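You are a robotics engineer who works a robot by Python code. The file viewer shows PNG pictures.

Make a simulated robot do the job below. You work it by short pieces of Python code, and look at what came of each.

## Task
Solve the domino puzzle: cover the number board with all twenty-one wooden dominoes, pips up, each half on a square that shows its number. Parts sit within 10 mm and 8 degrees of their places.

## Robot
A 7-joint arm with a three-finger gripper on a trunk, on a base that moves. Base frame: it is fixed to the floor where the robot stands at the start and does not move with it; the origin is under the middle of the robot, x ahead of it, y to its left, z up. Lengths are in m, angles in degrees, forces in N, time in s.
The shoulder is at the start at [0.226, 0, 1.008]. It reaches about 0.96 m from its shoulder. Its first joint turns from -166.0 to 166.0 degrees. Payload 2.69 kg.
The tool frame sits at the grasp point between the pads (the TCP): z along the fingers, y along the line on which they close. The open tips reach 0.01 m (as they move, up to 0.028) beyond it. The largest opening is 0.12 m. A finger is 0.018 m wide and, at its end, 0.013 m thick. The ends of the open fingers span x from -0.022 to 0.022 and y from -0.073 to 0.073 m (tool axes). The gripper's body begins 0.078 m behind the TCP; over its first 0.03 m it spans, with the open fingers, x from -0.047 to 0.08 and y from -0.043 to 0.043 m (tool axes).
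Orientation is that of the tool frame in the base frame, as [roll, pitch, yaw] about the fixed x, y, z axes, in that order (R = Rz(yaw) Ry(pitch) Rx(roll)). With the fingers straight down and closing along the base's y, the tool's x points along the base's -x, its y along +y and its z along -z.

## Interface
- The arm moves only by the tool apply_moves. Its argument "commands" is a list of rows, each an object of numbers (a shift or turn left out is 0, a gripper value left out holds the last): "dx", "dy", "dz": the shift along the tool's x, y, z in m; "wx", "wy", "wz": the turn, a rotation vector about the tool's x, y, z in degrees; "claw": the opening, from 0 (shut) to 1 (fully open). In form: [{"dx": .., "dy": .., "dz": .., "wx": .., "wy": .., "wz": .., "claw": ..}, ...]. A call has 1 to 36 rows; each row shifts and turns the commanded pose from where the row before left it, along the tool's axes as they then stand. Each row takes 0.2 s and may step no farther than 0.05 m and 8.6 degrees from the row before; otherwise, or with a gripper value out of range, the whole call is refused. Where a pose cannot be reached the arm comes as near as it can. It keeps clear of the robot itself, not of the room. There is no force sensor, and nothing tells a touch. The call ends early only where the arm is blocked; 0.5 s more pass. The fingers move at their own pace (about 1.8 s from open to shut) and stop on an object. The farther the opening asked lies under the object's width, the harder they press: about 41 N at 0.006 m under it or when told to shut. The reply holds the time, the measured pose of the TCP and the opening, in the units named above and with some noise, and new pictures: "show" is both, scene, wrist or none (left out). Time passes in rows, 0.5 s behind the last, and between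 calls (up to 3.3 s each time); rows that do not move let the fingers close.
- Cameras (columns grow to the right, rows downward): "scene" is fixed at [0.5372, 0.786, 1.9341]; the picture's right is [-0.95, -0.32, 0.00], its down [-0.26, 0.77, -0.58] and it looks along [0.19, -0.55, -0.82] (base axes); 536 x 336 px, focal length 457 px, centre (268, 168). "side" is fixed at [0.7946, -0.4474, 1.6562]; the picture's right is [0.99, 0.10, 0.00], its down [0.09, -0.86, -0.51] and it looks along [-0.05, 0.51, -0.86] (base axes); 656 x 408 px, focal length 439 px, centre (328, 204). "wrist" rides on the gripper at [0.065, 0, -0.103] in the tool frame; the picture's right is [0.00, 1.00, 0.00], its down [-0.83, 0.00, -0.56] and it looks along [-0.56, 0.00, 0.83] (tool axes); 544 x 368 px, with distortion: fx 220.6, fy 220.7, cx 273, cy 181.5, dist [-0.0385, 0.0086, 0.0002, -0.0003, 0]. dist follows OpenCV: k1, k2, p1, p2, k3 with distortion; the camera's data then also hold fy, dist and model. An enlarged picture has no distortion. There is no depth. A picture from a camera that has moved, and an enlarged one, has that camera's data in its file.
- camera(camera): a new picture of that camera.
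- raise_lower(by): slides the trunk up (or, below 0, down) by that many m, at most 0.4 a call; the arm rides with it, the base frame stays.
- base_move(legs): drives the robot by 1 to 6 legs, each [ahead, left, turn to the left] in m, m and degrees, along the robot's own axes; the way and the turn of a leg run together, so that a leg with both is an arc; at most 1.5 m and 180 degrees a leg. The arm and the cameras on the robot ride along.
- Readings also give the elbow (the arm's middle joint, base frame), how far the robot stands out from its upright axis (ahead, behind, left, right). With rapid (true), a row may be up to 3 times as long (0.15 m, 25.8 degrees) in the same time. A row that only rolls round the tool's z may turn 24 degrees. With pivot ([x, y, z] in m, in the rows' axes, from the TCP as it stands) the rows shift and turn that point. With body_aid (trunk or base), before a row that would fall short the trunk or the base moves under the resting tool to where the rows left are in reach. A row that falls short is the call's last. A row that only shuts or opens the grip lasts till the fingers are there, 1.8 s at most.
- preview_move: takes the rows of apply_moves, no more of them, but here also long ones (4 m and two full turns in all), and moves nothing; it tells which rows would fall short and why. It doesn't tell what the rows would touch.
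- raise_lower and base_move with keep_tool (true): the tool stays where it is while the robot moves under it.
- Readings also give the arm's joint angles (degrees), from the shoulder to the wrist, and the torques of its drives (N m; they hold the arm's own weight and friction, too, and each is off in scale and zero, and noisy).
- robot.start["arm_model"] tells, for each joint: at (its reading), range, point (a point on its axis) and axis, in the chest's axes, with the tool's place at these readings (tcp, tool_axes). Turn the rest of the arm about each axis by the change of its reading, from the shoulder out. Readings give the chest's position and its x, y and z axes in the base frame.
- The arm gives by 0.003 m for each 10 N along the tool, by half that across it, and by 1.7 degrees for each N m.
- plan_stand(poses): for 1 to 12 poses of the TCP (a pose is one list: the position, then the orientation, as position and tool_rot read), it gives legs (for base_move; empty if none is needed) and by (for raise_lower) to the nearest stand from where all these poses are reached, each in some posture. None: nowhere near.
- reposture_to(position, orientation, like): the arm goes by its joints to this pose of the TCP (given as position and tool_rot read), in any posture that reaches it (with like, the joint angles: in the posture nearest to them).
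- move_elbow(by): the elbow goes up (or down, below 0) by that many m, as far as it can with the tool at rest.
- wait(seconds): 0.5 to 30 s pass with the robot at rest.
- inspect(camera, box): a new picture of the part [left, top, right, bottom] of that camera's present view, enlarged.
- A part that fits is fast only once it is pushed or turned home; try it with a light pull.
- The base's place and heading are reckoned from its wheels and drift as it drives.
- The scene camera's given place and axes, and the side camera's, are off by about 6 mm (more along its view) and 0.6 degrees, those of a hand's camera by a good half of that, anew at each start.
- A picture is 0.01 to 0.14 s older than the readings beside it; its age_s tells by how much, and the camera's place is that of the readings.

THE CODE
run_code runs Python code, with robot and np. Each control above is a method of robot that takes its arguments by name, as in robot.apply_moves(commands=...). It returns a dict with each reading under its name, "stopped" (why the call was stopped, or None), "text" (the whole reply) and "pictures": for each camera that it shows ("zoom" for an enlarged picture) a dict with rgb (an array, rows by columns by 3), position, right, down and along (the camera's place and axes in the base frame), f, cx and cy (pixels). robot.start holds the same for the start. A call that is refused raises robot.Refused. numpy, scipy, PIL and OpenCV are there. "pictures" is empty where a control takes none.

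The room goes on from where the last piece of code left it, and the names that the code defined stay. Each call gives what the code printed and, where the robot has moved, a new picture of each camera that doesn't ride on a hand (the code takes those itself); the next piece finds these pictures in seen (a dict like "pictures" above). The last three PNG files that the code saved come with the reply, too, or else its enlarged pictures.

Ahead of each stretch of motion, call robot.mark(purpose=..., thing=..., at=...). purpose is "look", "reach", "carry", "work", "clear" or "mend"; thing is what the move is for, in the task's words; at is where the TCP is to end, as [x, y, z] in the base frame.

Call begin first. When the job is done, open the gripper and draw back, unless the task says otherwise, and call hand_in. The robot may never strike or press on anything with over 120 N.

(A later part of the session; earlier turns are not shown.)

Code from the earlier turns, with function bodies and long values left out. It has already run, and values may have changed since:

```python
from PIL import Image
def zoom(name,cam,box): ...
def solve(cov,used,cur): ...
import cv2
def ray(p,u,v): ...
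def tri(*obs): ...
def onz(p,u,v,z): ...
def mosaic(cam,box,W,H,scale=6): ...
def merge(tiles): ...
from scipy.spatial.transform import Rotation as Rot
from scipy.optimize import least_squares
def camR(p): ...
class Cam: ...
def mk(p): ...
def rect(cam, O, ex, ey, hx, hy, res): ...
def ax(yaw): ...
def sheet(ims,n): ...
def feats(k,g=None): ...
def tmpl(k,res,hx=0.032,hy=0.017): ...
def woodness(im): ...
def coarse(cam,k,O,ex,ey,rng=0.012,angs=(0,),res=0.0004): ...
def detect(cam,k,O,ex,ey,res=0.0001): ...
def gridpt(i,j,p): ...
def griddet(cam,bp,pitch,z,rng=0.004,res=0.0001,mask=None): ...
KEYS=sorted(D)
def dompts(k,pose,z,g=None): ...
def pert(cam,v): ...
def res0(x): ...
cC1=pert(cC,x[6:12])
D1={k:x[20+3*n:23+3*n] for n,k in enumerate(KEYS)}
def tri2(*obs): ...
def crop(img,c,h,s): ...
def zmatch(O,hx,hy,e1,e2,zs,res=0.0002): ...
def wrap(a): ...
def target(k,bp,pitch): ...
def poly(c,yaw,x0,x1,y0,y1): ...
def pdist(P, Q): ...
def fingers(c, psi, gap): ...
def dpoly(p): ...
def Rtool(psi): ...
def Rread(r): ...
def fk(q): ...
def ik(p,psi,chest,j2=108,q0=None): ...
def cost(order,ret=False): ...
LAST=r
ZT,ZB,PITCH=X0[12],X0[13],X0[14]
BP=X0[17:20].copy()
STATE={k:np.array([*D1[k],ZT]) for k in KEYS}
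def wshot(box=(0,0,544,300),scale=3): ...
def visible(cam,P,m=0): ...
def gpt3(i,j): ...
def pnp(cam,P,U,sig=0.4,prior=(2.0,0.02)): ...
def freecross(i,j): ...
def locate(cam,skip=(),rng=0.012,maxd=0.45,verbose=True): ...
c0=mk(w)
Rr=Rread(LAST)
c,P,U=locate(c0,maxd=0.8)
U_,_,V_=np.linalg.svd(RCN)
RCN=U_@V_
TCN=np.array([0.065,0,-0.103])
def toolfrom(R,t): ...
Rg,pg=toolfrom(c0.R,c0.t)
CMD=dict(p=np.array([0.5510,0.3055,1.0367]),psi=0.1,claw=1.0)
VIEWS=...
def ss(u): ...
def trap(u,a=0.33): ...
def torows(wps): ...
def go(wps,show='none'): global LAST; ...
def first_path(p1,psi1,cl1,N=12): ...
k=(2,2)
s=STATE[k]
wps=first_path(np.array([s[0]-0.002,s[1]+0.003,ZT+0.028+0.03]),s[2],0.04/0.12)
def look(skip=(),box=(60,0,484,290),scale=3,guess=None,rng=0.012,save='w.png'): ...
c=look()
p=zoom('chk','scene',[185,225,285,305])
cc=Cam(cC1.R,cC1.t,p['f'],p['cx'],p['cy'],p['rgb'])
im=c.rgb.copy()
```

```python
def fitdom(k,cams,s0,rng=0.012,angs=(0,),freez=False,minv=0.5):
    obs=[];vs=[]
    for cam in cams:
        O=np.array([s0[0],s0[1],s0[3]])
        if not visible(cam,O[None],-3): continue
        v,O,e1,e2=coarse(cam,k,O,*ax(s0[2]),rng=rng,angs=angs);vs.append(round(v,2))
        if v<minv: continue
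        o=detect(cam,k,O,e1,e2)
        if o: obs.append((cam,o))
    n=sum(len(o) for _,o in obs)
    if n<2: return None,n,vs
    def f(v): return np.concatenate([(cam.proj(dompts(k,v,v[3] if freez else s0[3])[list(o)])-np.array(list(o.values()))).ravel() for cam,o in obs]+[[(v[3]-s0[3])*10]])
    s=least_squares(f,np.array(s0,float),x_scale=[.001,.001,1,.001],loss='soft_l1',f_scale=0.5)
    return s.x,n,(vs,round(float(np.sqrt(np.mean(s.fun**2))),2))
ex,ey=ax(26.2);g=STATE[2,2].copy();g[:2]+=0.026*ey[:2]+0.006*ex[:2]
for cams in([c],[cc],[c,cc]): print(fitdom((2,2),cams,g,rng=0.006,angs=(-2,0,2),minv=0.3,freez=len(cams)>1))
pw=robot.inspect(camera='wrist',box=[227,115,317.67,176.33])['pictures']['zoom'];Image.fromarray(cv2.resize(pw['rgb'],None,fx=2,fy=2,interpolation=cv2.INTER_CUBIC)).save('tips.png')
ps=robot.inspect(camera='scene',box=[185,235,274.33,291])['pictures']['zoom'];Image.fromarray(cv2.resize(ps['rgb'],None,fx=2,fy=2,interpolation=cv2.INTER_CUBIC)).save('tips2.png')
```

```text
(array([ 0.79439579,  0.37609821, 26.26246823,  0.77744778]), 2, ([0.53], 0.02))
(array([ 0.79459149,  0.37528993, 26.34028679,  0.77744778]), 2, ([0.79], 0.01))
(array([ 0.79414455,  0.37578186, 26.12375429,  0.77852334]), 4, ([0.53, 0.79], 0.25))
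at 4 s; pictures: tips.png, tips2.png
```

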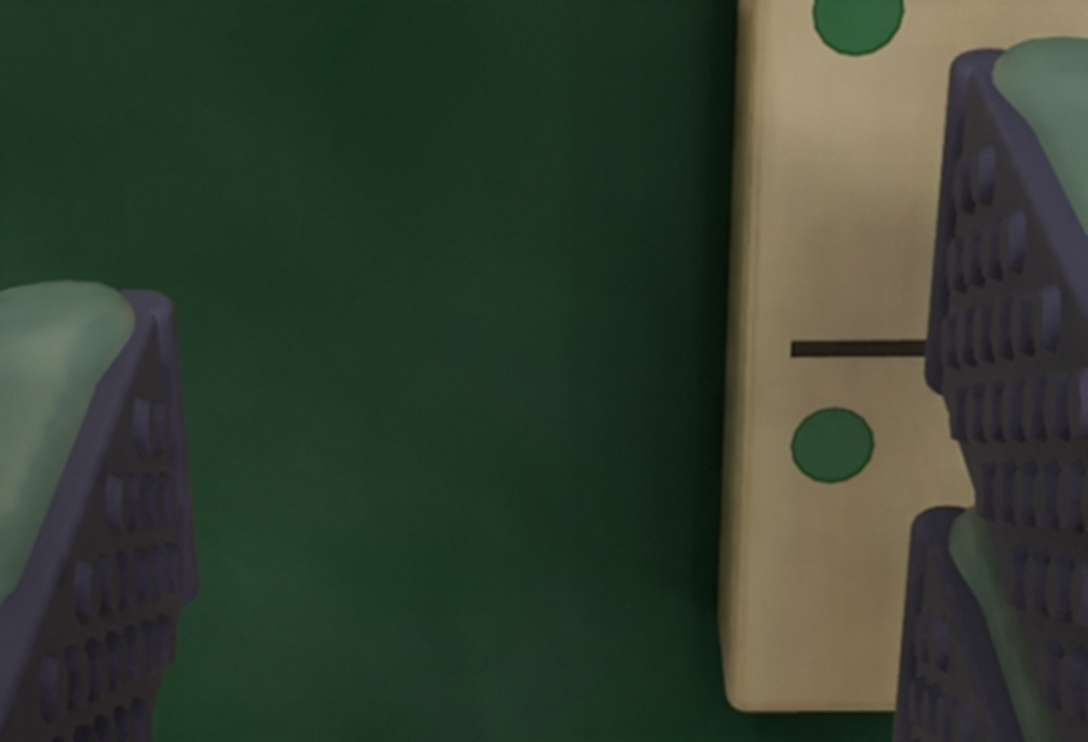

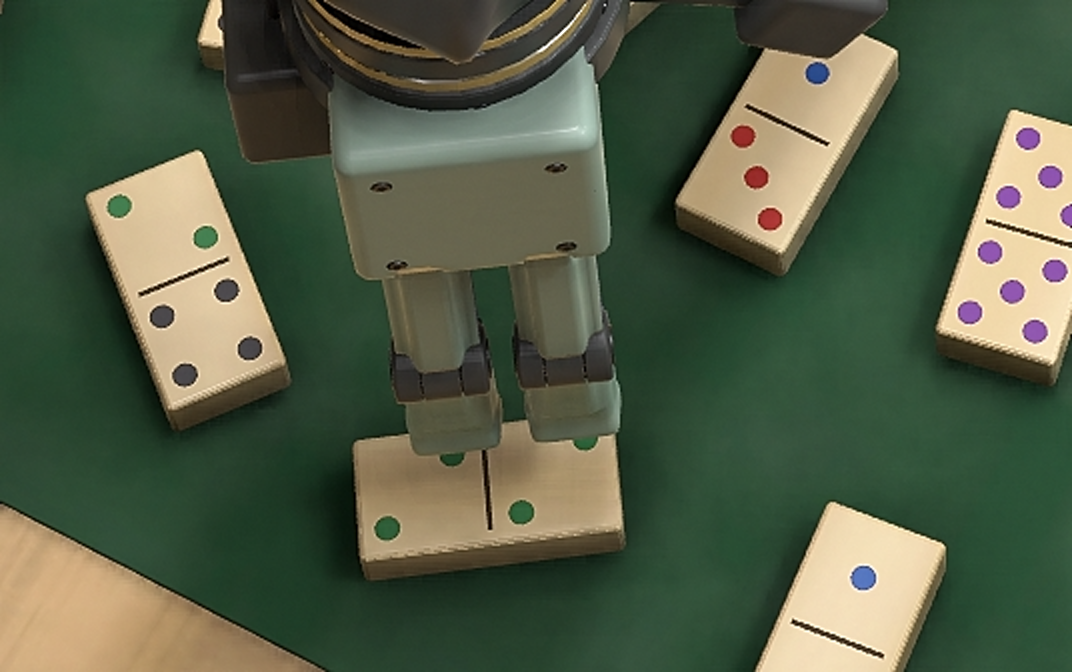

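```python
def fixed(p,base): return Cam(base.R,base.t,p['f'],p['cx'],p['cy'],p['rgb'])
cs=fixed(ps,cC1)
for k_ in[(2,4),(1,3),(1,1),(5,5)]: print(k_,fitdom(k_,[cs],STATE[k_],rng=0.003,minv=0.3),STATE[k_])
print(fitdom((2,2),[cs],g,rng=0.004,minv=0.3))
cw=Cam(c.R,c.t,pw['f'],pw['cx'],pw['cy'],pw['rgb'])
Rt=Rtool(CMD['psi']-0.35)
print('cam axes in a level tool frame',np.degrees(Rot.from_matrix((Rt.T@c.R)@RCN.T).as_rotvec()))
# pad tip edges (inner face), picture at 2x
L=[(172,296),(197,595)];Rr_=[(951,56),(926,385),(913,513)]
def dray(uv): return Rt.T@(cw.R@np.array([*cw.norm(np.array(uv)/2),1]))
for h in np.arange(0.126,0.136,0.002):
    print(round(h,3),[ (dray(uv)*h/dray(uv)[2]*1000)[:2].round(1).tolist() for uv in L+Rr_])
print('camera height over domino top',c.t[2]-ZT)
for uv in[(412,450),(500,446),(535,441),(620,433)]:
    print([ (Rt.T@(cs.onz(np.array(uv)/2,c.t[2]-h)-c.t)*1000)[:2].round(1).tolist() for h in(0.126,0.130,0.134)])
```

```text
(2, 4) (array([  0.87825597,   0.35191197, 133.30201623,   0.77744778]), 8, ([0.97], 0.03)) [  0.87826538   0.35190133 133.32491112   0.77744778]
(1, 3) (array([ 0.76165318,  0.27155154, 81.9503143 ,  0.77744778]), 5, ([0.76], 0.03)) [ 0.76165474  0.27156135 81.97593359  0.77744778]
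(1, 1) (array([  0.70863281,   0.3834191 , -92.57725091,   0.77744778]), 3, ([0.49], 0.02)) [  0.70864513   0.38342396 -92.53656917   0.77744778]
(5, 5) (array([  0.69940493,   0.27885281, -88.19914825,   0.77744778]), 9, ([0.69], 0.41)) [  0.69935187   0.27888223 -88.29447249   0.77744778]
(array([ 0.79458736,  0.37528682, 26.27032139,  0.77744778]), 2, ([0.79], 0.01))
cam axes in a level tool frame [-0.08952619 -0.50801047  0.04356024]
0.126 [[-54.2, -19.3], [-71.8, -19.3], [-41.8, 19.6], [-59.3, 19.7], [-66.8, 19.6]]
0.128 [[-55.1, -19.6], [-72.9, -19.6], [-42.5, 19.9], [-60.2, 20.0], [-67.9, 19.9]]
0.13 [[-56.0, -19.9], [-74.1, -19.9], [-43.2, 20.2], [-61.2, 20.4], [-68.9, 20.2]]
0.132 [[-56.8, -20.2], [-75.2, -20.2], [-43.8, 20.5], [-62.1, 20.7], [-70.0, 20.6]]
0.134 [[-57.7, -20.5], [-76.4, -20.5], [-44.5, 20.8], [-63.0, 21.0], [-71.0, 20.9]]
0.136 [[-58.6, -20.8], [-77.5, -20.9], [-45.2, 21.1], [-64.0, 21.3], [-72.1, 21.2]]
camera height over domino top 0.1619798889869346
[[-87.3, 31.8], [-87.5, 30.1], [-87.7, 28.4]]
[[-68.3, 33.1], [-68.5, 31.4], [-68.7, 29.7]]
[[-60.7, 32.9], [-60.9, 31.2], [-61.0, 29.5]]
[[-42.3, 33.2], [-42.4, 31.5], [-42.4, 29.8]]
at 4 s; pictures: none, as the robot has not moved
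```

```python
c_old=c
c=look(skip=[(2,2)],save=None)
print((c.t-c_old.t)*1000)
def refit(k,cam,s):
    o=detect(cam,k,np.array([s[0],s[1],s[3]]),*ax(s[2]));F=dompts(k,s,s[3]);ex,ey=ax(s[2])
    return {i:(np.array([ex,ey])@(cam.onz(o[i],s[3])-F[i])*1000).round(2).tolist() for i in o}
s=np.array([0.7945,0.3757,26.26,ZT])
ps=robot.inspect(camera='scene',box=[185,235,274.33,291])['pictures']['zoom'];cs=fixed(ps,cC1)
print(refit((2,2),c,s),refit((2,2),c_old,s),refit((2,2),cs,s))
Image.fromarray(np.vstack([rect(cam,[s[0],s[1],ZT],*ax(s[2]),0.04,0.022,0.0001)[0] for cam in(c,cs)])).save('r.png')
```

```text
locate n 47 / 47 grid 0 rms px 0.08 sd mm [0.07 0.12 0.05]
given-cmd mm [-0.29 -0.3  -0.55] deg [ 0.24 -0.07  0.04] | meas-given [ 0.61 -4.26  1.73] [ 0.07 -0.35 -0.43]
[-1.60613840e-05  2.62843494e-04 -2.62986929e-03]
{0: [0.09, 0.4], 2: [0.07, 0.4]} {0: [0.09, 0.4], 2: [0.07, 0.4]} {1: [-0.1, -0.41], 3: [-0.11, -0.4]}
at 4 s; pictures: r.png
```

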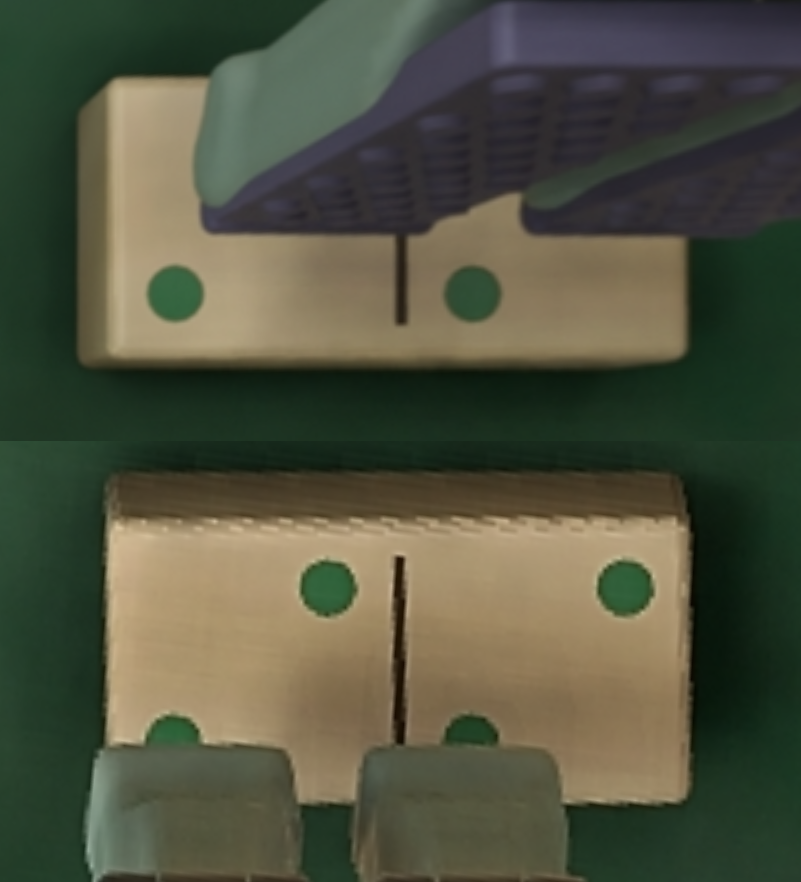

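```python
print(ps['age_s'],pw['age_s'])
r=robot.wait(seconds=1.0);LAST=r;print(r['time_s'],r['position'],r['tool_rot'],r['finger_gap'])
c=look(skip=[(2,2)])
ps=robot.inspect(camera='scene',box=[185,235,274.33,291])['pictures']['zoom'];cs=fixed(ps,cC1)
Image.fromarray(ps['rgb']).save('chk.png')
print(fitdom((2,2),[cs],s,rng=0.03,angs=(-4,-2,0,2,4),minv=0.3));print(fitdom((2,2),[c],s,rng=0.02,angs=(-2,0,2),minv=0.3))
```

```text
0.055 0.047
5.5 [0.7969, 0.3524, 0.8356] [179.8, 0.0, -154.0] 0.04
locate n 47 / 47 grid 0 rms px 0.08 sd mm [0.07 0.12 0.05]
given-cmd mm [-0.38 -0.27 -0.35] deg [ 0.26 -0.07  0.03] | meas-given [ 0.63 -4.22  1.72] [ 0.07 -0.35 -0.43]
(array([ 0.7936976 ,  0.37959728, 26.63770208,  0.77744778]), 6, ([0.87], 0.01))
(None, 1, [0.48])
at 5 s; pictures: scene, side, w.png, chk.png
```

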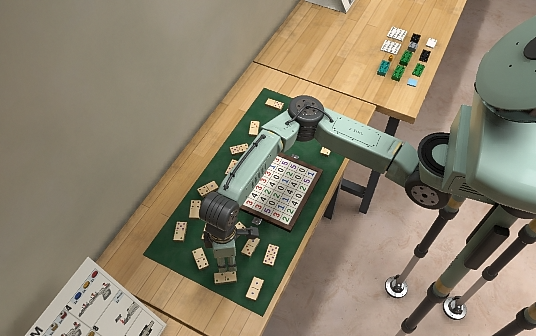

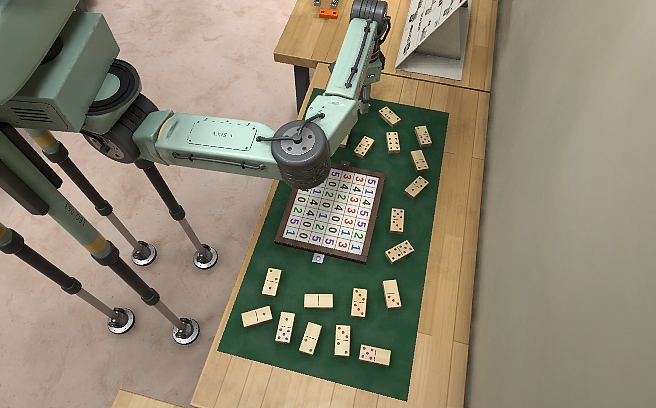

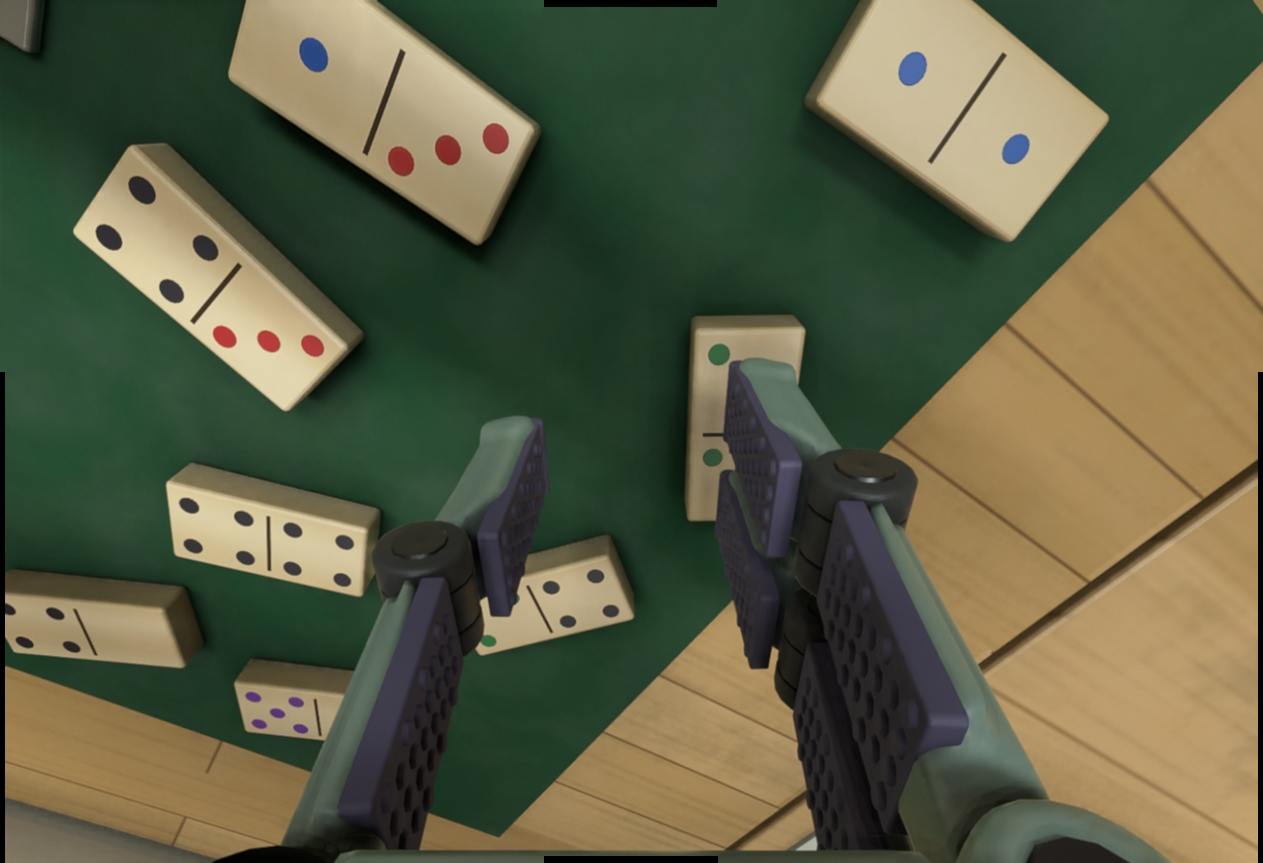

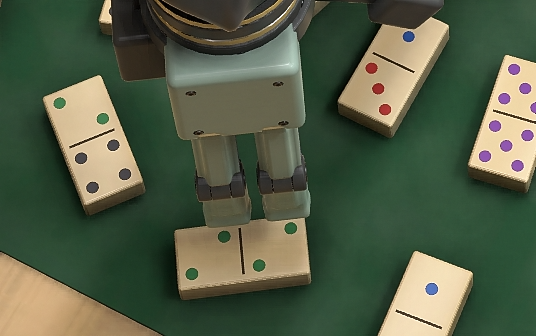

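```python
s=np.array([0.7936976,0.37959728,26.6377,ZT]);chk=refit((2,2),c,s);print(chk,refit((2,2),cs,s))
assert all(abs(v[0])<0.25 and abs(v[1])<0.25 for v in chk.values()) and chk
STATE[2,2]=s
Rt=Rtool(CMD['psi']-0.35)
TIPC=c_old.R.T@(Rt@np.array([-0.0648,0.0002,0.1297]));RCT=c_old.R.T@Rt
def tipof(R,t):
    Rm=R@RCT;return t+R@TIPC,np.degrees(np.arctan2(-Rm[1,0],-Rm[0,0])),Rm
def Rz(a): return Rot.from_euler('z',a,degrees=True).as_matrix()
DPSI=-0.35
def rel(cam,tip,psi):
    """command that brings the pad tips to tip / psi (map), reckoned from the present look"""
    p,ps,_=tipof(cam.R,cam.t);return CMD['p']+Rz(-DPSI)@(np.asarray(tip)-p),CMD['psi']+wrap(psi-ps)
OPEN=0.038/0.12;GRIP=0.0243/0.12
def descend(p1,psi1,N,lat=0.55):
    p0=CMD['p'];w=[]
    for i in range(1,N+1):
        u=i/N;s=float(ss(u/lat));sz=float(ss(u))
        w.append((np.array([*(p0[:2]+s*(p1[:2]-p0[:2])),p0[2]+sz*(p1[2]-p0[2])]),CMD['psi']+s*(psi1-CMD['psi']),CMD['claw']))
    return w
print(tipof(c.R,c.t)[:2])
p1,psi1=rel(c,[s[0],s[1],ZT-0.007],s[2]);print(p1,psi1)
w=descend(p1,psi1,8,0.55);w+=[(p1,psi1,CMD['claw']),(p1,psi1,GRIP)]
print([np.round((a-p1)*1000,1).tolist() for a,_,_ in w])
robot.mark(purpose="reach",thing="domino 2-2",at=[round(float(v),4) for v in p1])
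r=go(w)
c=look(skip=[(2,2)])
print(tipof(c.R,c.t)[:2]);print(fitdom((2,2),[c],s,rng=0.004,angs=(0,),minv=0.3,freez=True))
```

```text
{2: [-0.02, -0.01]} {0: [-0.0, 0.0], 1: [-0.0, 0.01], 2: [-0.0, -0.01], 3: [-0.01, 0.0], 4: [0.01, 0.0], 5: [0.0, 0.0]}
(array([0.79824898, 0.34819834, 0.80992915]), np.float64(25.88307459359883))
[0.7934562  0.38477601 0.7959664 ] 26.99513991616682
[[4.1, -27.2, 37.8], [2.7, -17.8, 33.3], [1.1, -7.5, 27.0], [0.1, -0.7, 19.7], [0.0, 0.0, 12.5], [0.0, 0.0, 6.2], [0.0, 0.0, 1.7], [0.0, 0.0, 0.0], [0.0, 0.0, 0.0], [0.0, 0.0, 0.0]]
t 8.4 rows 10 read-cmd mm [-0.8 -1.7  0.9] deg [0.18 0.09 0.  ] gap 0.0289 q [10.6, 92.5, -88.7, 92.4, 92.7, -91.1, 55.0] chest z 1.0064 
locate n 22 / 22 grid 0 rms px 0.06 sd mm [0.06 0.18 0.07]
given-cmd mm [-0.36 -0.59  0.15] deg [0.18 0.07 0.17] | meas-given [ 1.38 -4.25  1.55] [ 0.11 -0.33 -0.32]
(array([0.79414038, 0.3793725 , 0.77078093]), np.float64(26.885710368390225))
(array([ 0.7939517 ,  0.37920175, 26.92737718,  0.77748237]), 6, ([0.84], 0.08))
at 8 s; pictures: scene, side, w.png
```

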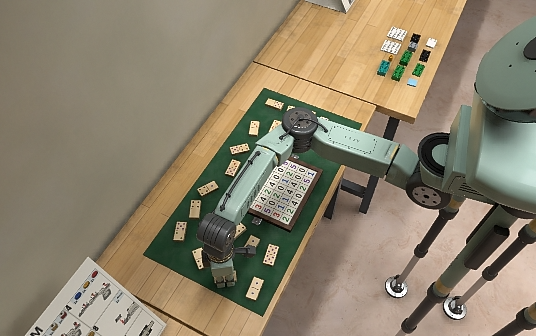

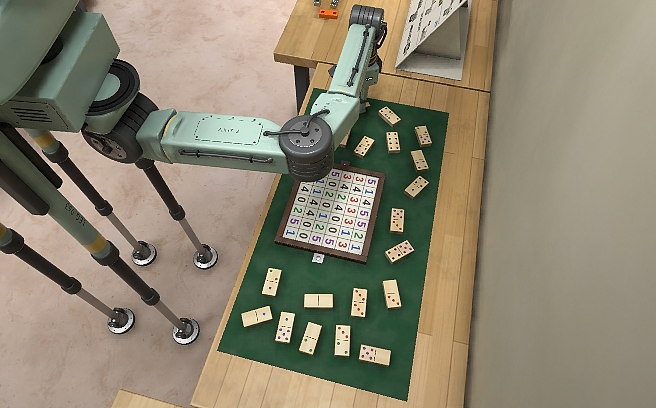

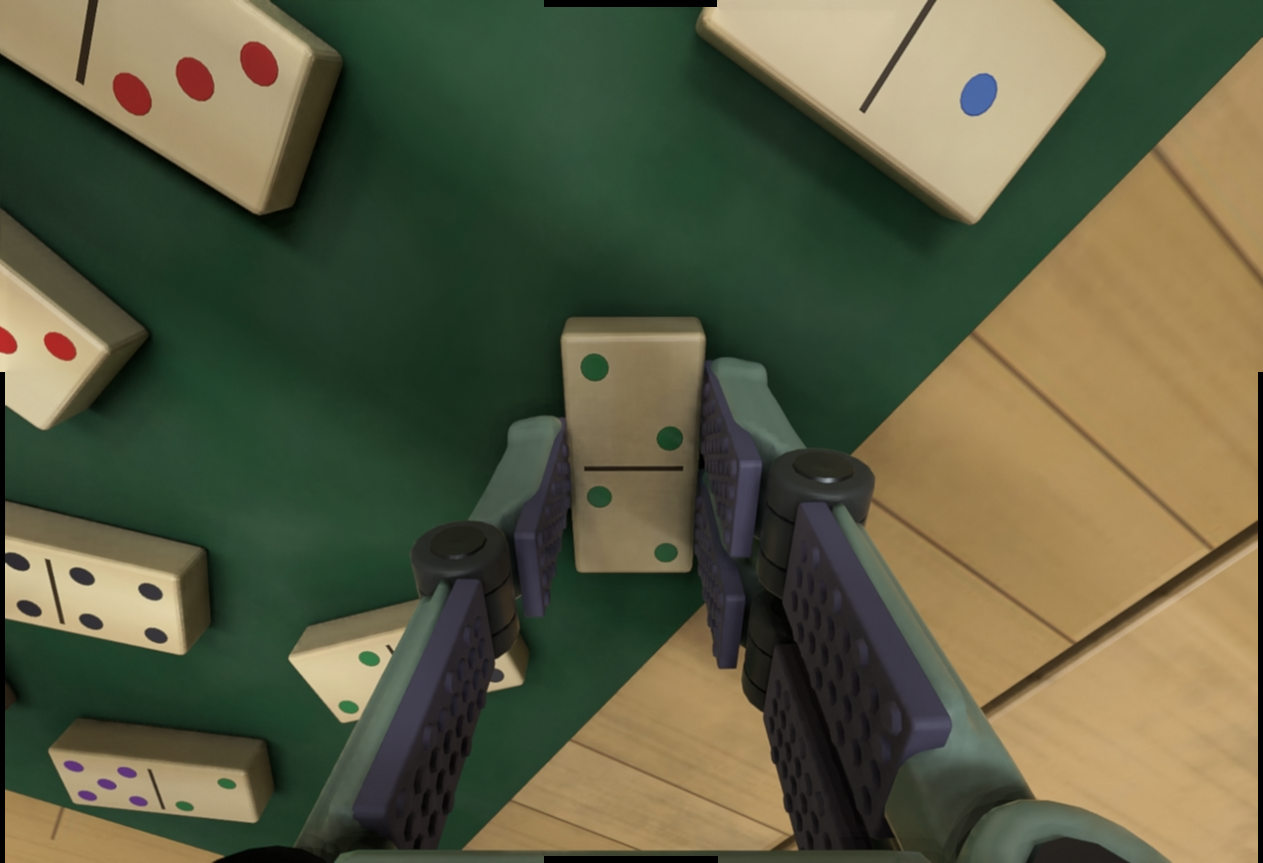

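```python
pw=robot.inspect(camera='wrist',box=[227,112,317.67,173.33])['pictures']['zoom'];Image.fromarray(cv2.resize(pw['rgb'],None,fx=2,fy=2,interpolation=cv2.INTER_CUBIC)).save('tips.png')
ps=robot.inspect(camera='scene',box=[185,245,274.33,301])['pictures']['zoom'];Image.fromarray(cv2.resize(ps['rgb'],None,fx=2,fy=2,interpolation=cv2.INTER_CUBIC)).save('tips2.png')
print(LAST['text'])
```

```text
time_s: 8.4
position: [0.7927, 0.3831, 0.7969]
tool_rot: [179.8, 0.0, -153.0]
finger_gap: 0.0289
joint angles: [10.6, 92.5, -88.7, 92.4, 92.7, -91.1, 55.0]
joint torques: [-0.59, 15.27, 8.95, -0.6, -0.03, -0.14, 0.01]
elbow: [0.7092, 0.0336, 1.0217]
joints allow a turn about the tool's z of: [130.0, -220.0]
trunk travel left (down, up): [-0.585, 0.028]
robot x, y, heading: [0.121, 0.0657, 0.1]
stands out: [0.721, 0.306, 0.37, 0.306]
chest position: [0.2486, 0.063, 1.0064]
chest axes: [[1.0, 0.0019, 0.0], [-0.0019, 1.0, 0.0], [0.0, 0.0, 1.0]]
at 8 s; pictures: tips.png, tips2.png
```

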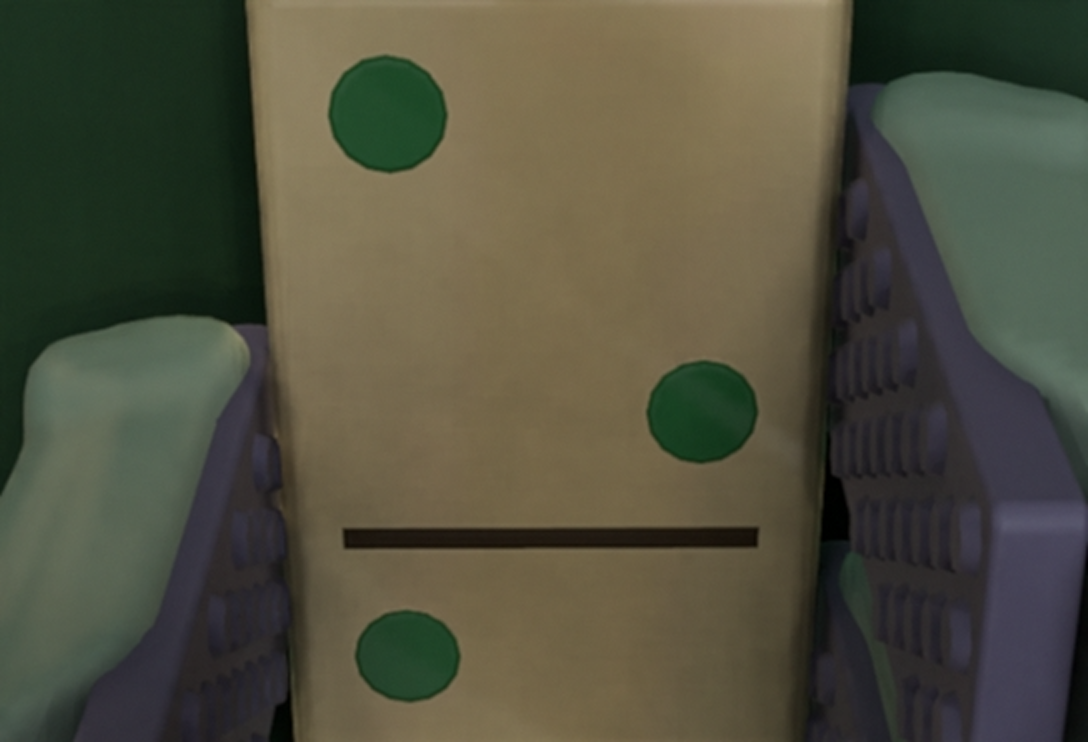

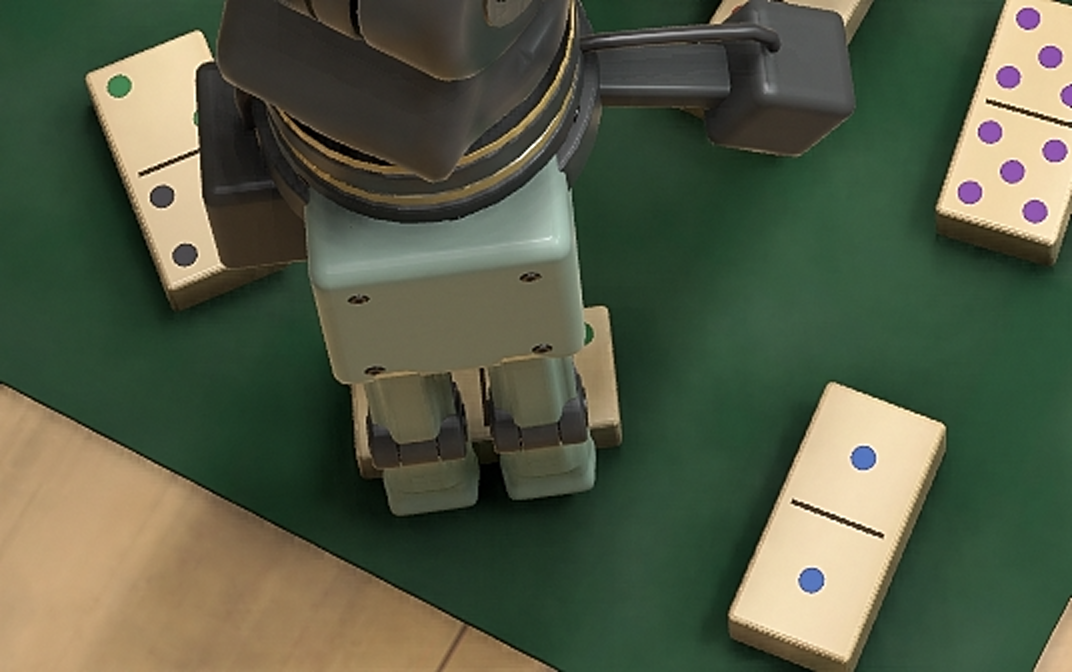

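```python
TH=0.0146
def gpfeat(p,psi): a=np.radians(psi);return np.array([(p[0]-0.77)/0.2,(p[1]-0.07)/0.25,(p[2]-0.79)/0.2,np.cos(a),np.sin(a)])
def kern(A,Bq):
    d=((A[:,None]-Bq[None])**2*np.array([1.5,1.5,1,1,1])).sum(-1)
    return 25+(A*np.array([2,2,2,.5,.5]))@Bq.T+0.3*np.exp(-d/2)
def tocmd(tip,psi):
    A=[];Y=[]
    for v in VIEWS:
        p,ps,_=tipof(*v['meas']);A.append(gpfeat(p,ps));Y.append([*((v['cmd'][0]-p-np.array([0,0.0047,0.0255]))*1000),(wrap(v['cmd'][1]-ps)-0.3)*4])
    A=np.array(A);Y=np.array(Y);n=len(A)
    T=np.arange(n+1);Kt=0.15*np.exp(-abs(T[:,None]-T[None])/15)
    y=((kern(gpfeat(tip,psi)[None],A)+Kt[n:,:n])@np.linalg.solve(kern(A,A)+Kt[:n,:n]+0.1*np.eye(n),Y))[0]
    return np.asarray(tip)+np.array([0,0.0047,0.0255])+y[:3]/1000,psi+0.3+y[3]/4
WMAX=[13.0]
def transfer(p1,psi1,zc,claw,th0=0.3,th1=0.1,tu=1.0,td=1.0):
    p0=CMD['p'].copy();ps0=CMD['psi'];d=np.linalg.norm((p1-p0)[:2]);a=0.33
    for N in range(8,37):
        T=0.2*N;Th=T-th0-th1;a=min(0.45,0.7/Th);w=[]
        for i in range(1,N+1):
            t=0.2*i;s=float(trap((t-th0)/Th,a));z=p0[2]+(zc-p0[2])*float(ss(t/tu))-(zc-p1[2])*float(ss((t-(T-td))/td))
            w.append((np.array([*(p0[:2]+s*(p1-p0)[:2]),z]),ps0+s*(psi1-ps0),claw))
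        rows=torows(w)
        if max(np.linalg.norm([r['dx'],r['dy'],r['dz']]) for r in rows)<0.045 and max(abs(r['wz']) for r in rows)<WMAX[0]: return w
    raise RuntimeError('too long')
def gotransfer(*a,**kw):
    w=transfer(*a,**kw)
    pv=robot.preview_move(commands=torows(w))['text']
    if 'every row is in reach' not in pv: print(pv);raise RuntimeError('preview')
    try: return go(w)
    except robot.Refused as e:
        print('refused:',e);WMAX[0]=8.5;return go(transfer(*a,**kw))
def tipfor(cam,s,goal):
    """tip pose that puts the held domino (seen at s) at goal"""
    p,ps,_=tipof(cam.R,cam.t);dy=wrap(goal[2]-s[2])
    off=Rz(dy)@(p-np.array([s[0],s[1],s[3]]));return np.array([goal[0],goal[1],goal[3]])+off,ps+dy
def near(a,ref): return ref+wrap(a-ref)
def goalfor(k,ztop,s,turn):
    t=target(k,BP,PITCH);y=t[2]
    if k[0]==k[1] and abs(wrap(y-(s[2]+turn)))>90: y=wrap(y+180)
    return np.array([t[0],t[1],y,ztop])
k=(2,2);sh=fitdom(k,[c],s,rng=0.004,minv=0.3)[0];STATE[k]=sh
HOLD=dict(k=k,R=c.R.T@Rz(sh[2]),t=c.R.T@(np.array([sh[0],sh[1],sh[3]])-c.t))
ZPRE=ZB+2*TH+0.005
goal=goalfor(k,ZPRE,sh,-34);tip,ps=tipfor(c,sh,goal);ps=near(ps,-8);p1,psi1=tocmd(tip,ps);print(goal,p1,psi1)
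robot.mark(purpose="carry",thing="domino 2-2",at=[round(float(v),4) for v in (p1[0],p1[1],p1[2]-TH-0.005)])
r=gotransfer(p1,psi1,CMD['p'][2]+0.06,GRIP)
def guesscam():
    c0=mk(robot.inspect(camera='wrist',box=[227,112,317.67,173.33])['pictures']['zoom']);return c0
w=wshot((60,0,484,290),3);Image.fromarray(w['rgb']).save('w.png')
```

```text
[ 0.76021655  0.08942576 -8.13326804  0.80970421] [0.76020012 0.09454962 0.82914012] -7.761340685030068
t 11.4 rows 13 read-cmd mm [-2.3  0.5  0.6] deg [-0.13 -0.18  0.16] gap 0.0289 q [56.3, 93.0, -82.3, 121.2, 96.4, -95.0, 73.1] chest z 1.0065
at 11 s; pictures: scene, side, w.png
```

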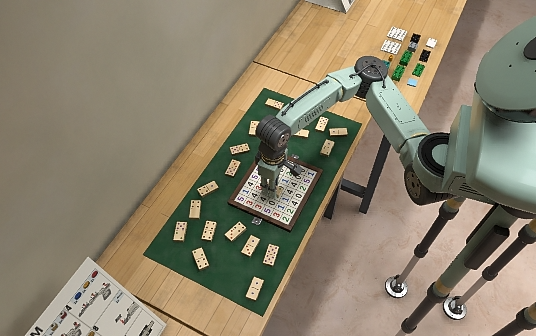

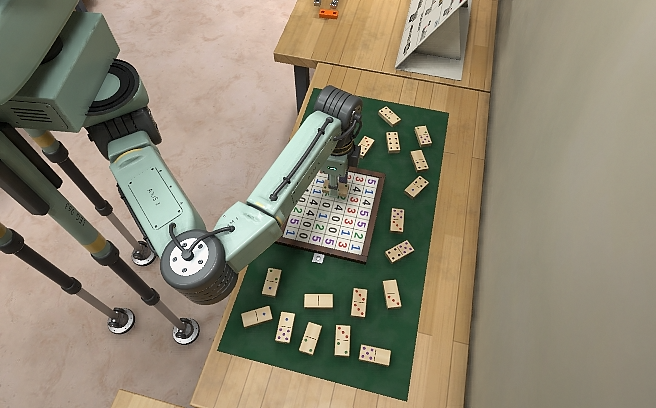

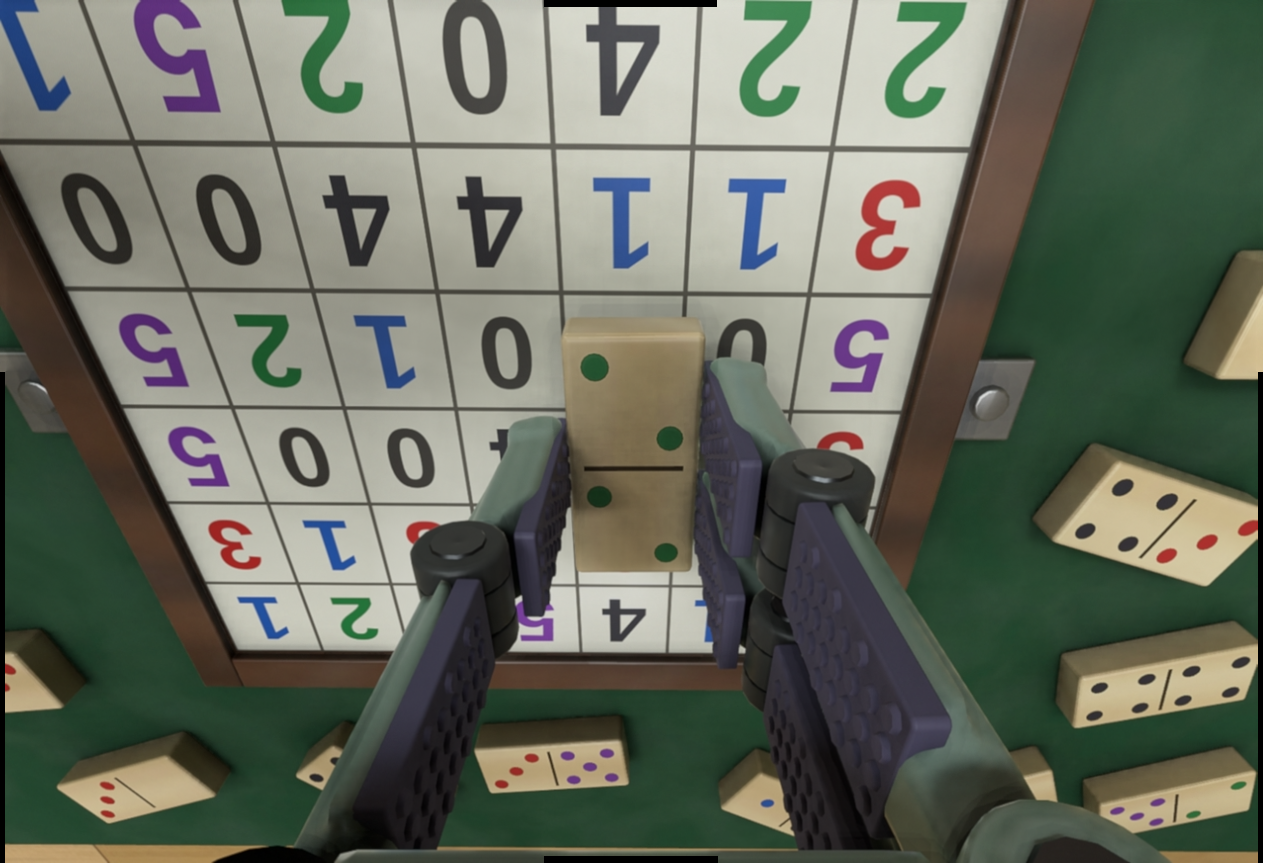

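```python
HE=[np.zeros(12)]
def applyhe(x,R,t):
    Rw=Rot.from_rotvec(x[:3]).as_matrix();c_=np.array([0.77,0.07,0.9])
    return Rw@R@Rot.from_rotvec(x[6:9]).as_matrix(),Rw@(t+R@x[9:12]-c_)+c_+x[3:6]
def fithe(verbose=False):
    def f(x):
        r=[x[:3]/np.radians(0.4),x[3:6]/0.006,x[6:9]/np.radians(0.4),x[9:12]/0.003]
        for v in VIEWS:
            R,t=applyhe(x,*v['given']);r+=[Rot.from_matrix(R@v['meas'][0].T).as_rotvec()/np.radians(0.08),(t-v['meas'][1])/0.0004]
        return np.concatenate(r)
    s=least_squares(f,HE[0],x_scale=0.003,loss='soft_l1');HE[0]=s.x
    if verbose: print((s.fun[12:].reshape(-1,6)*[.08,.08,.08,.4,.4,.4]).round(2))
def look(skip=(),box=(40,0,504,290),scale=3,rng=0.005,save='w.png'):
    fithe();w=wshot(box,scale);c0=mk(w)
    if save: Image.fromarray(w['rgb']).save(save)
    R,t=applyhe(HE[0],c0.R,c0.t);g=Cam(R,t,c0.f,c0.cx,c0.cy,c0.rgb)
    c,P,U=locate(g,skip=skip,rng=rng)
    dt=(c.t-g.t)*1000;dr=np.degrees(Rot.from_matrix(c.R@g.R.T).as_rotvec())
    print('  meas-pred mm',dt.round(2),'deg',dr.round(2))
    if np.linalg.norm(dt)>3.5 or len(P)<8: raise RuntimeError('doubtful look')
    VIEWS.append(dict(given=(c0.R,c0.t),meas=(c.R,c.t),P=P,N=c.norm(U),f=c.f,read=(Rread(LAST),np.array(LAST['position'])),cmd=(CMD['p'].copy(),CMD['psi'])))
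    return c
def held(cam):
    """pose of the held domino; also the slip in the hand since the grasp"""
    k=HOLD['k'];R=cam.R@HOLD['R'];O=cam.t+cam.R@HOLD['t']
    o=detect(cam,k,O,R[:,0],R[:,1]);F=np.c_[feats(k),np.zeros(len(feats(k)))];ii=list(o)
    if len(o)<2: raise RuntimeError('held domino not seen')
    def f(v):
        Rn=R@Rot.from_rotvec(v[:3]).as_matrix()
        return np.r_[((cam.proj(O+R@v[3:]+F[ii]@Rn.T)-np.array([o[i] for i in ii]))/0.15).ravel(),v[:3]/np.radians([0.5,0.5,1]),v[3:]/[0.0005,0.0005,0.0003]]
    s=least_squares(f,np.zeros(6),x_scale=[.01,.01,.01,.001,.001,.001]);v=s.x
    Rn=R@Rot.from_rotvec(v[:3]).as_matrix();On=O+R@v[3:]
    print('  held n',len(o),'/',len(F),'slip mm',(v[3:]*1000).round(2),'deg',np.degrees(v[:3]).round(2),'tilt',np.degrees(np.arcsin(Rn[2,:2])).round(2),'rms',np.sqrt(np.mean(s.fun**2)).round(2))
    return np.array([On[0],On[1],np.degrees(np.arctan2(Rn[1,0],Rn[0,0])),On[2]]),v
def berr(k,s):
    t=target(k,BP,PITCH);ex,ey=ax(BP[2]);d=np.array([s[0]-t[0],s[1]-t[1],0]);a=wrap(s[2]-t[2])
    if k[0]==k[1]: a=(a+90)%180-90
    return np.round([d@ex*1000,d@ey*1000,a,(s[3]-ZB-TH)*1000],2)
c=look(skip=[k],save=None);sh,v=held(c);print(berr(k,sh));fithe(True)
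```

```text
locate n 68 / 68 grid 21 rms px 0.07 sd mm [0.05 0.04 0.05]
  meas-pred mm [-2.49  2.32  1.12] deg [-0.21  0.15  0.  ]
Traceback (most recent call last):
  File "code26", line 39, in <module>
    c=look(skip=[k],save=None);sh,v=held(c);print(berr(k,sh));fithe(True)
  File "code26", line 20, in look
    if np.linalg.norm(dt)>3.5 or len(P)<8: raise RuntimeError('doubtful look')
                                           ^^^^^^^^^^^^^^^^^^^^^^^^^^^^^^^^^^^
RuntimeError: doubtful look
at 11 s; pictures: 138_zoom.png, 139_zoom.png, 140_zoom.png
```

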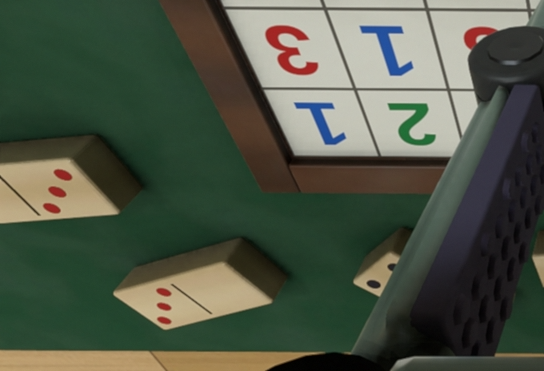

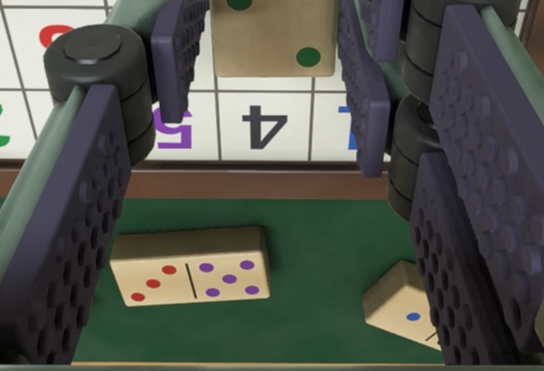

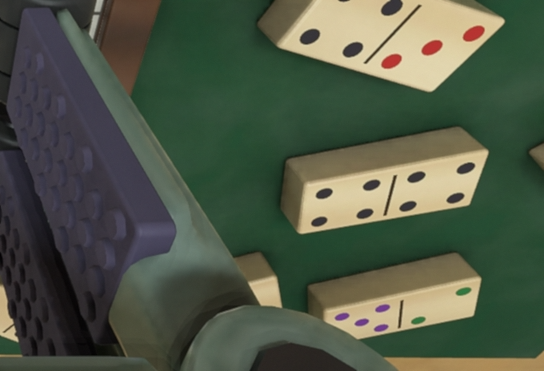

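```python
HE=[np.zeros(13)]
def applyhe(x,R,t):
    Rw=Rot.from_rotvec(x[:3]).as_matrix();c_=np.array([0.77,0.07,0.9])
    return Rw@R@Rot.from_rotvec(x[6:9]).as_matrix(),(1+x[12])*Rw@(t+R@x[9:12]-c_)+c_+x[3:6]
def fithe(verbose=False):
    def f(x):
        r=[x[:3]/np.radians(0.4),x[3:6]/0.006,x[6:9]/np.radians(0.4),x[9:12]/0.003,x[12:]/0.004]
        for v in VIEWS:
            R,t=applyhe(x,*v['given']);r+=[Rot.from_matrix(R@v['meas'][0].T).as_rotvec()/np.radians(0.1),(t-v['meas'][1])/0.0006]
        return np.concatenate(r)
    s=least_squares(f,HE[0],x_scale=0.003,loss='soft_l1');HE[0]=s.x
    if verbose: print((s.fun[13:].reshape(-1,6)*[.1,.1,.1,.6,.6,.6]).round(2),s.x.round(4))
def look(skip=(),box=(40,0,504,290),scale=3,rng=0.005):
    fithe();w=wshot(box,scale);c0=mk(w)
    Image.fromarray(cv2.resize(w['rgb'],None,fx=0.45,fy=0.45,interpolation=cv2.INTER_AREA)).save('w.png')
    R,t=applyhe(HE[0],c0.R,c0.t);g=Cam(R,t,c0.f,c0.cx,c0.cy,c0.rgb)
    c,P,U=locate(g,skip=skip,rng=rng)
    dt=(c.t-g.t)*1000;dr=np.degrees(Rot.from_matrix(c.R@g.R.T).as_rotvec())
    print('  meas-pred mm',dt.round(2),'deg',dr.round(2))
    if np.linalg.norm(dt)>6 or len(P)<8: raise RuntimeError('doubtful look')
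    VIEWS.append(dict(given=(c0.R,c0.t),meas=(c.R,c.t),P=P,N=c.norm(U),f=c.f,read=(Rread(LAST),np.array(LAST['position'])),cmd=(CMD['p'].copy(),CMD['psi'])))
    return c
c=look(skip=[k]);sh,v=held(c);print(berr(k,sh));fithe(True)
```

```text
locate n 68 / 68 grid 21 rms px 0.07 sd mm [0.05 0.04 0.05]
  meas-pred mm [0.56 0.59 0.85] deg [-0.09  0.12 -0.  ]
  held n 6 / 6 slip mm [-0.03  0.01  0.06] deg [-0.11  0.07 -0.  ] tilt [ 0.13 -0.38] rms 0.43
[-0.97  2.78  0.49 20.41]
[[-0.01  0.03 -0.1  -0.03  0.12  0.31]
 [-0.01  0.01  0.05  0.2   0.07 -0.07]
 [-0.    0.01  0.05  0.2   0.07 -0.07]
 [-0.01  0.01  0.05  0.18  0.03 -0.06]
 [-0.05 -0.   -0.06 -0.49 -0.18  0.39]
 [ 0.06 -0.12  0.   -0.15 -0.09 -0.58]] [-0.0002 -0.002   0.0003  0.001  -0.0037  0.0016 -0.004  -0.0043  0.0054
  0.0014  0.0006 -0.0001 -0.0077]
at 11 s; pictures: w.png
```

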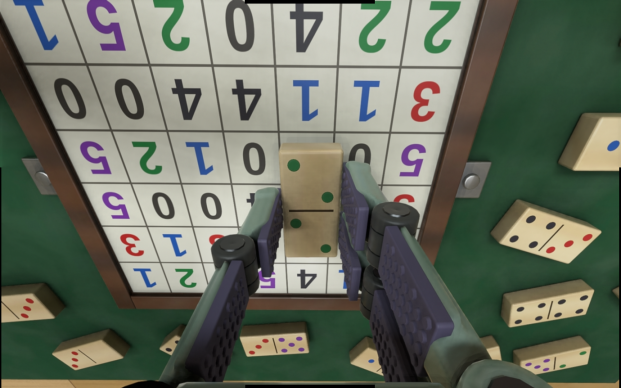

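```python
SC=1/0.991
def rel(cam,tip,psi):
    p,ps,_=tipof(cam.R,cam.t);return CMD['p']+SC*(np.asarray(tip)-p),CMD['psi']+wrap(psi-ps)
goal=goalfor(k,ZB+TH,sh,0);p1,psi1=rel(c,*tipfor(c,sh,goal))
robot.mark(purpose="carry",thing="domino 2-2",at=[round(float(v),4) for v in p1])
r=go(descend(p1,psi1,5,0.35))
c=look(skip=[k]);sh,v=held(c);print(berr(k,sh))
```

```text
t 12.6 rows 5 read-cmd mm [-1.9 -0.9  0.6] deg [-0.14 -0.28  0.15] gap 0.0289 q [57.0, 91.3, -84.6, 121.6, 93.7, -93.9, 73.0] chest z 1.0065 
locate n 55 / 55 grid 19 rms px 0.1 sd mm [0.04 0.04 0.05]
  meas-pred mm [-0.69  0.12  0.14] deg [-0.    0.05 -0.03]
  held n 6 / 6 slip mm [-0.03  0.    0.05] deg [-0.1   0.09 -0.01] tilt [ 0.13 -0.4 ] rms 0.38
[ 0.33 -1.54  0.01  0.44]
at 13 s; pictures: scene, side, w.png
```

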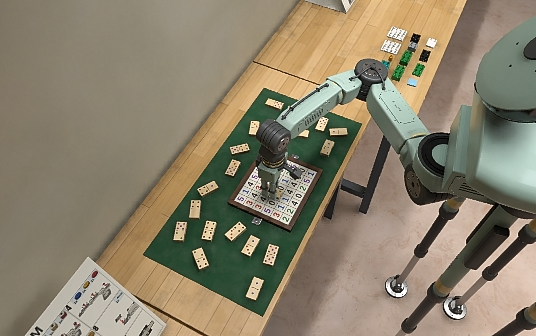

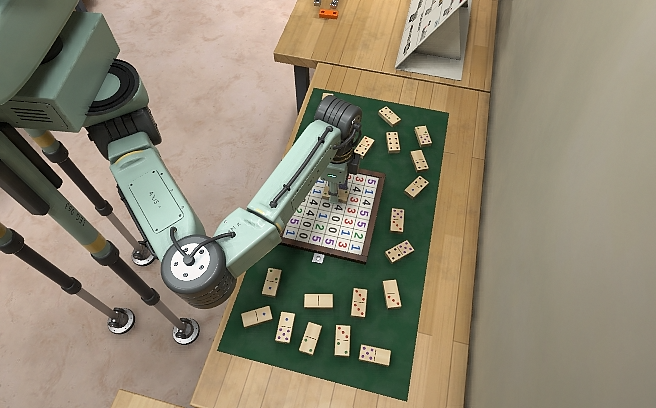

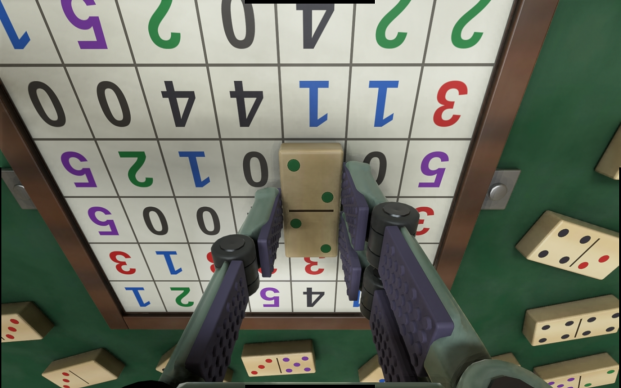

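```python
def diag(n=8):
    for v in VIEWS[-n:]:
        Rg,pg=toolfrom(*v['given']);p,ps,Rm=tipof(*v['meas'])
        print(v['cmd'][0].round(4),round(v['cmd'][1],1),'given-cmd',((pg-v['cmd'][0])*1000).round(2),np.degrees(Rot.from_matrix(Rg@Rtool(v['cmd'][1]).T).as_rotvec()).round(2),'read-given',((v['read'][1]-pg)*1000).round(1),'tip-cmd',((p-v['cmd'][0])*1000).round(2),round(wrap(ps-v['cmd'][1]),2))
diag()
r=robot.camera(camera='wrist');print(r['pictures']['wrist']['age_s'],toolfrom(camR(r['pictures']['wrist']),r['pictures']['wrist']['position'])[1]-CMD['p'])
print(LAST['text'])
```

```text
[0.551  0.3055 1.0367] 0.1 given-cmd [ 0.28 -0.33  0.09] [-0.05  0.01  0.13] read-given [-2.3 -0.1 -0.5] tip-cmd [  2.83  -4.92 -27.5 ] -0.1
[0.7982 0.3534 0.8354] 26.2 given-cmd [-0.29 -0.31 -0.56] [ 0.23 -0.07  0.04] read-given [-0.9 -0.8  0.5] tip-cmd [  0.12  -5.29 -25.72] -0.35
[0.7982 0.3534 0.8354] 26.2 given-cmd [-0.29 -0.3  -0.55] [ 0.24 -0.07  0.04] read-given [-0.9 -0.8  0.5] tip-cmd [  0.12  -5.29 -25.72] -0.35
[0.7982 0.3534 0.8354] 26.2 given-cmd [-0.38 -0.27 -0.35] [ 0.26 -0.07  0.03] read-given [-0.9 -0.7  0.5] tip-cmd [  0.05  -5.21 -25.52] -0.36
[0.7935 0.3848 0.796 ] 27.0 given-cmd [-0.36 -0.59  0.15] [0.18 0.07 0.17] read-given [-0.4 -1.1  0.8] tip-cmd [  0.68  -5.4  -25.19] -0.11
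[0.7602 0.0945 0.8291] -7.8 given-cmd [-1.75  0.81 -0.56] [-0.08 -0.32  0.42] read-given [-0.5 -0.4  1.1] tip-cmd [ -0.26  -2.25 -25.35] 0.08
[0.7608 0.0916 0.8085] -8.2 given-cmd [-0.98 -0.85  0.29] [-0.17 -0.27  0.46] read-given [-0.9 -0.1  0.3] tip-cmd [ -0.16  -3.79 -24.71] 0.09
0.051 [-0.00098406 -0.00085337  0.0002898 ]
time_s: 12.6
position: [0.7589, 0.0907, 0.8091]
tool_rot: [-179.9, 0.3, 171.9]
finger_gap: 0.0289
joint angles: [57.0, 91.3, -84.6, 121.6, 93.7, -93.9, 73.0]
joint torques: [-0.52, 10.87, 8.18, -1.0, -0.08, -0.01, -0.03]
elbow: [0.5741, -0.2158, 1.0198]
joints allow a turn about the tool's z of: [100.0, -240.0]
trunk travel left (down, up): [-0.585, 0.028]
robot x, y, heading: [0.121, 0.0657, 0.1]
stands out: [0.686, 0.306, 0.306, 0.347]
chest position: [0.2486, 0.063, 1.0065]
chest axes: [[1.0, 0.0019, 0.0], [-0.0019, 1.0, 0.0], [0.0, 0.0, 1.0]]
at 13 s; pictures: none, as the robot has not moved
```

```python
goal=goalfor(k,ZB+TH,sh,0);p1,psi1=rel(c,*tipfor(c,sh,goal));print((p1-CMD['p'])*1000)
r=go([(np.array([p1[0],p1[1],CMD['p'][2]]),psi1,GRIP),(p1,psi1,GRIP)])
c=look(skip=[k]);sh,v=held(c);print(berr(k,sh));diag(1)
```

```text
[-0.10993023  1.58529294 -0.44040157]
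t 13.3 rows 2 read-cmd mm [ 0.6 -1.   1.1] deg [-0.14 -0.28  0.16] gap 0.0289 q [56.6, 91.3, -84.6, 121.3, 93.7, -93.9, 73.1] chest z 1.0065 
locate n 58 / 58 grid 21 rms px 0.08 sd mm [0.04 0.04 0.04]
  meas-pred mm [-0.43  1.21  1.06] deg [-0.01  0.08 -0.02]
  held n 6 / 6 slip mm [-0.03  0.    0.06] deg [-0.1   0.07 -0.01] tilt [ 0.13 -0.4 ] rms 0.42
[ 1.1   0.35 -0.01  0.37]
[0.7607 0.0932 0.8081] -8.3 given-cmd [ 0.37 -1.81 -0.24] [-0.14 -0.3   0.44] read-given [0.3 0.8 1.3] tip-cmd [  0.98  -3.61 -24.35] 0.08
at 13 s; pictures: scene, side, w.png
```

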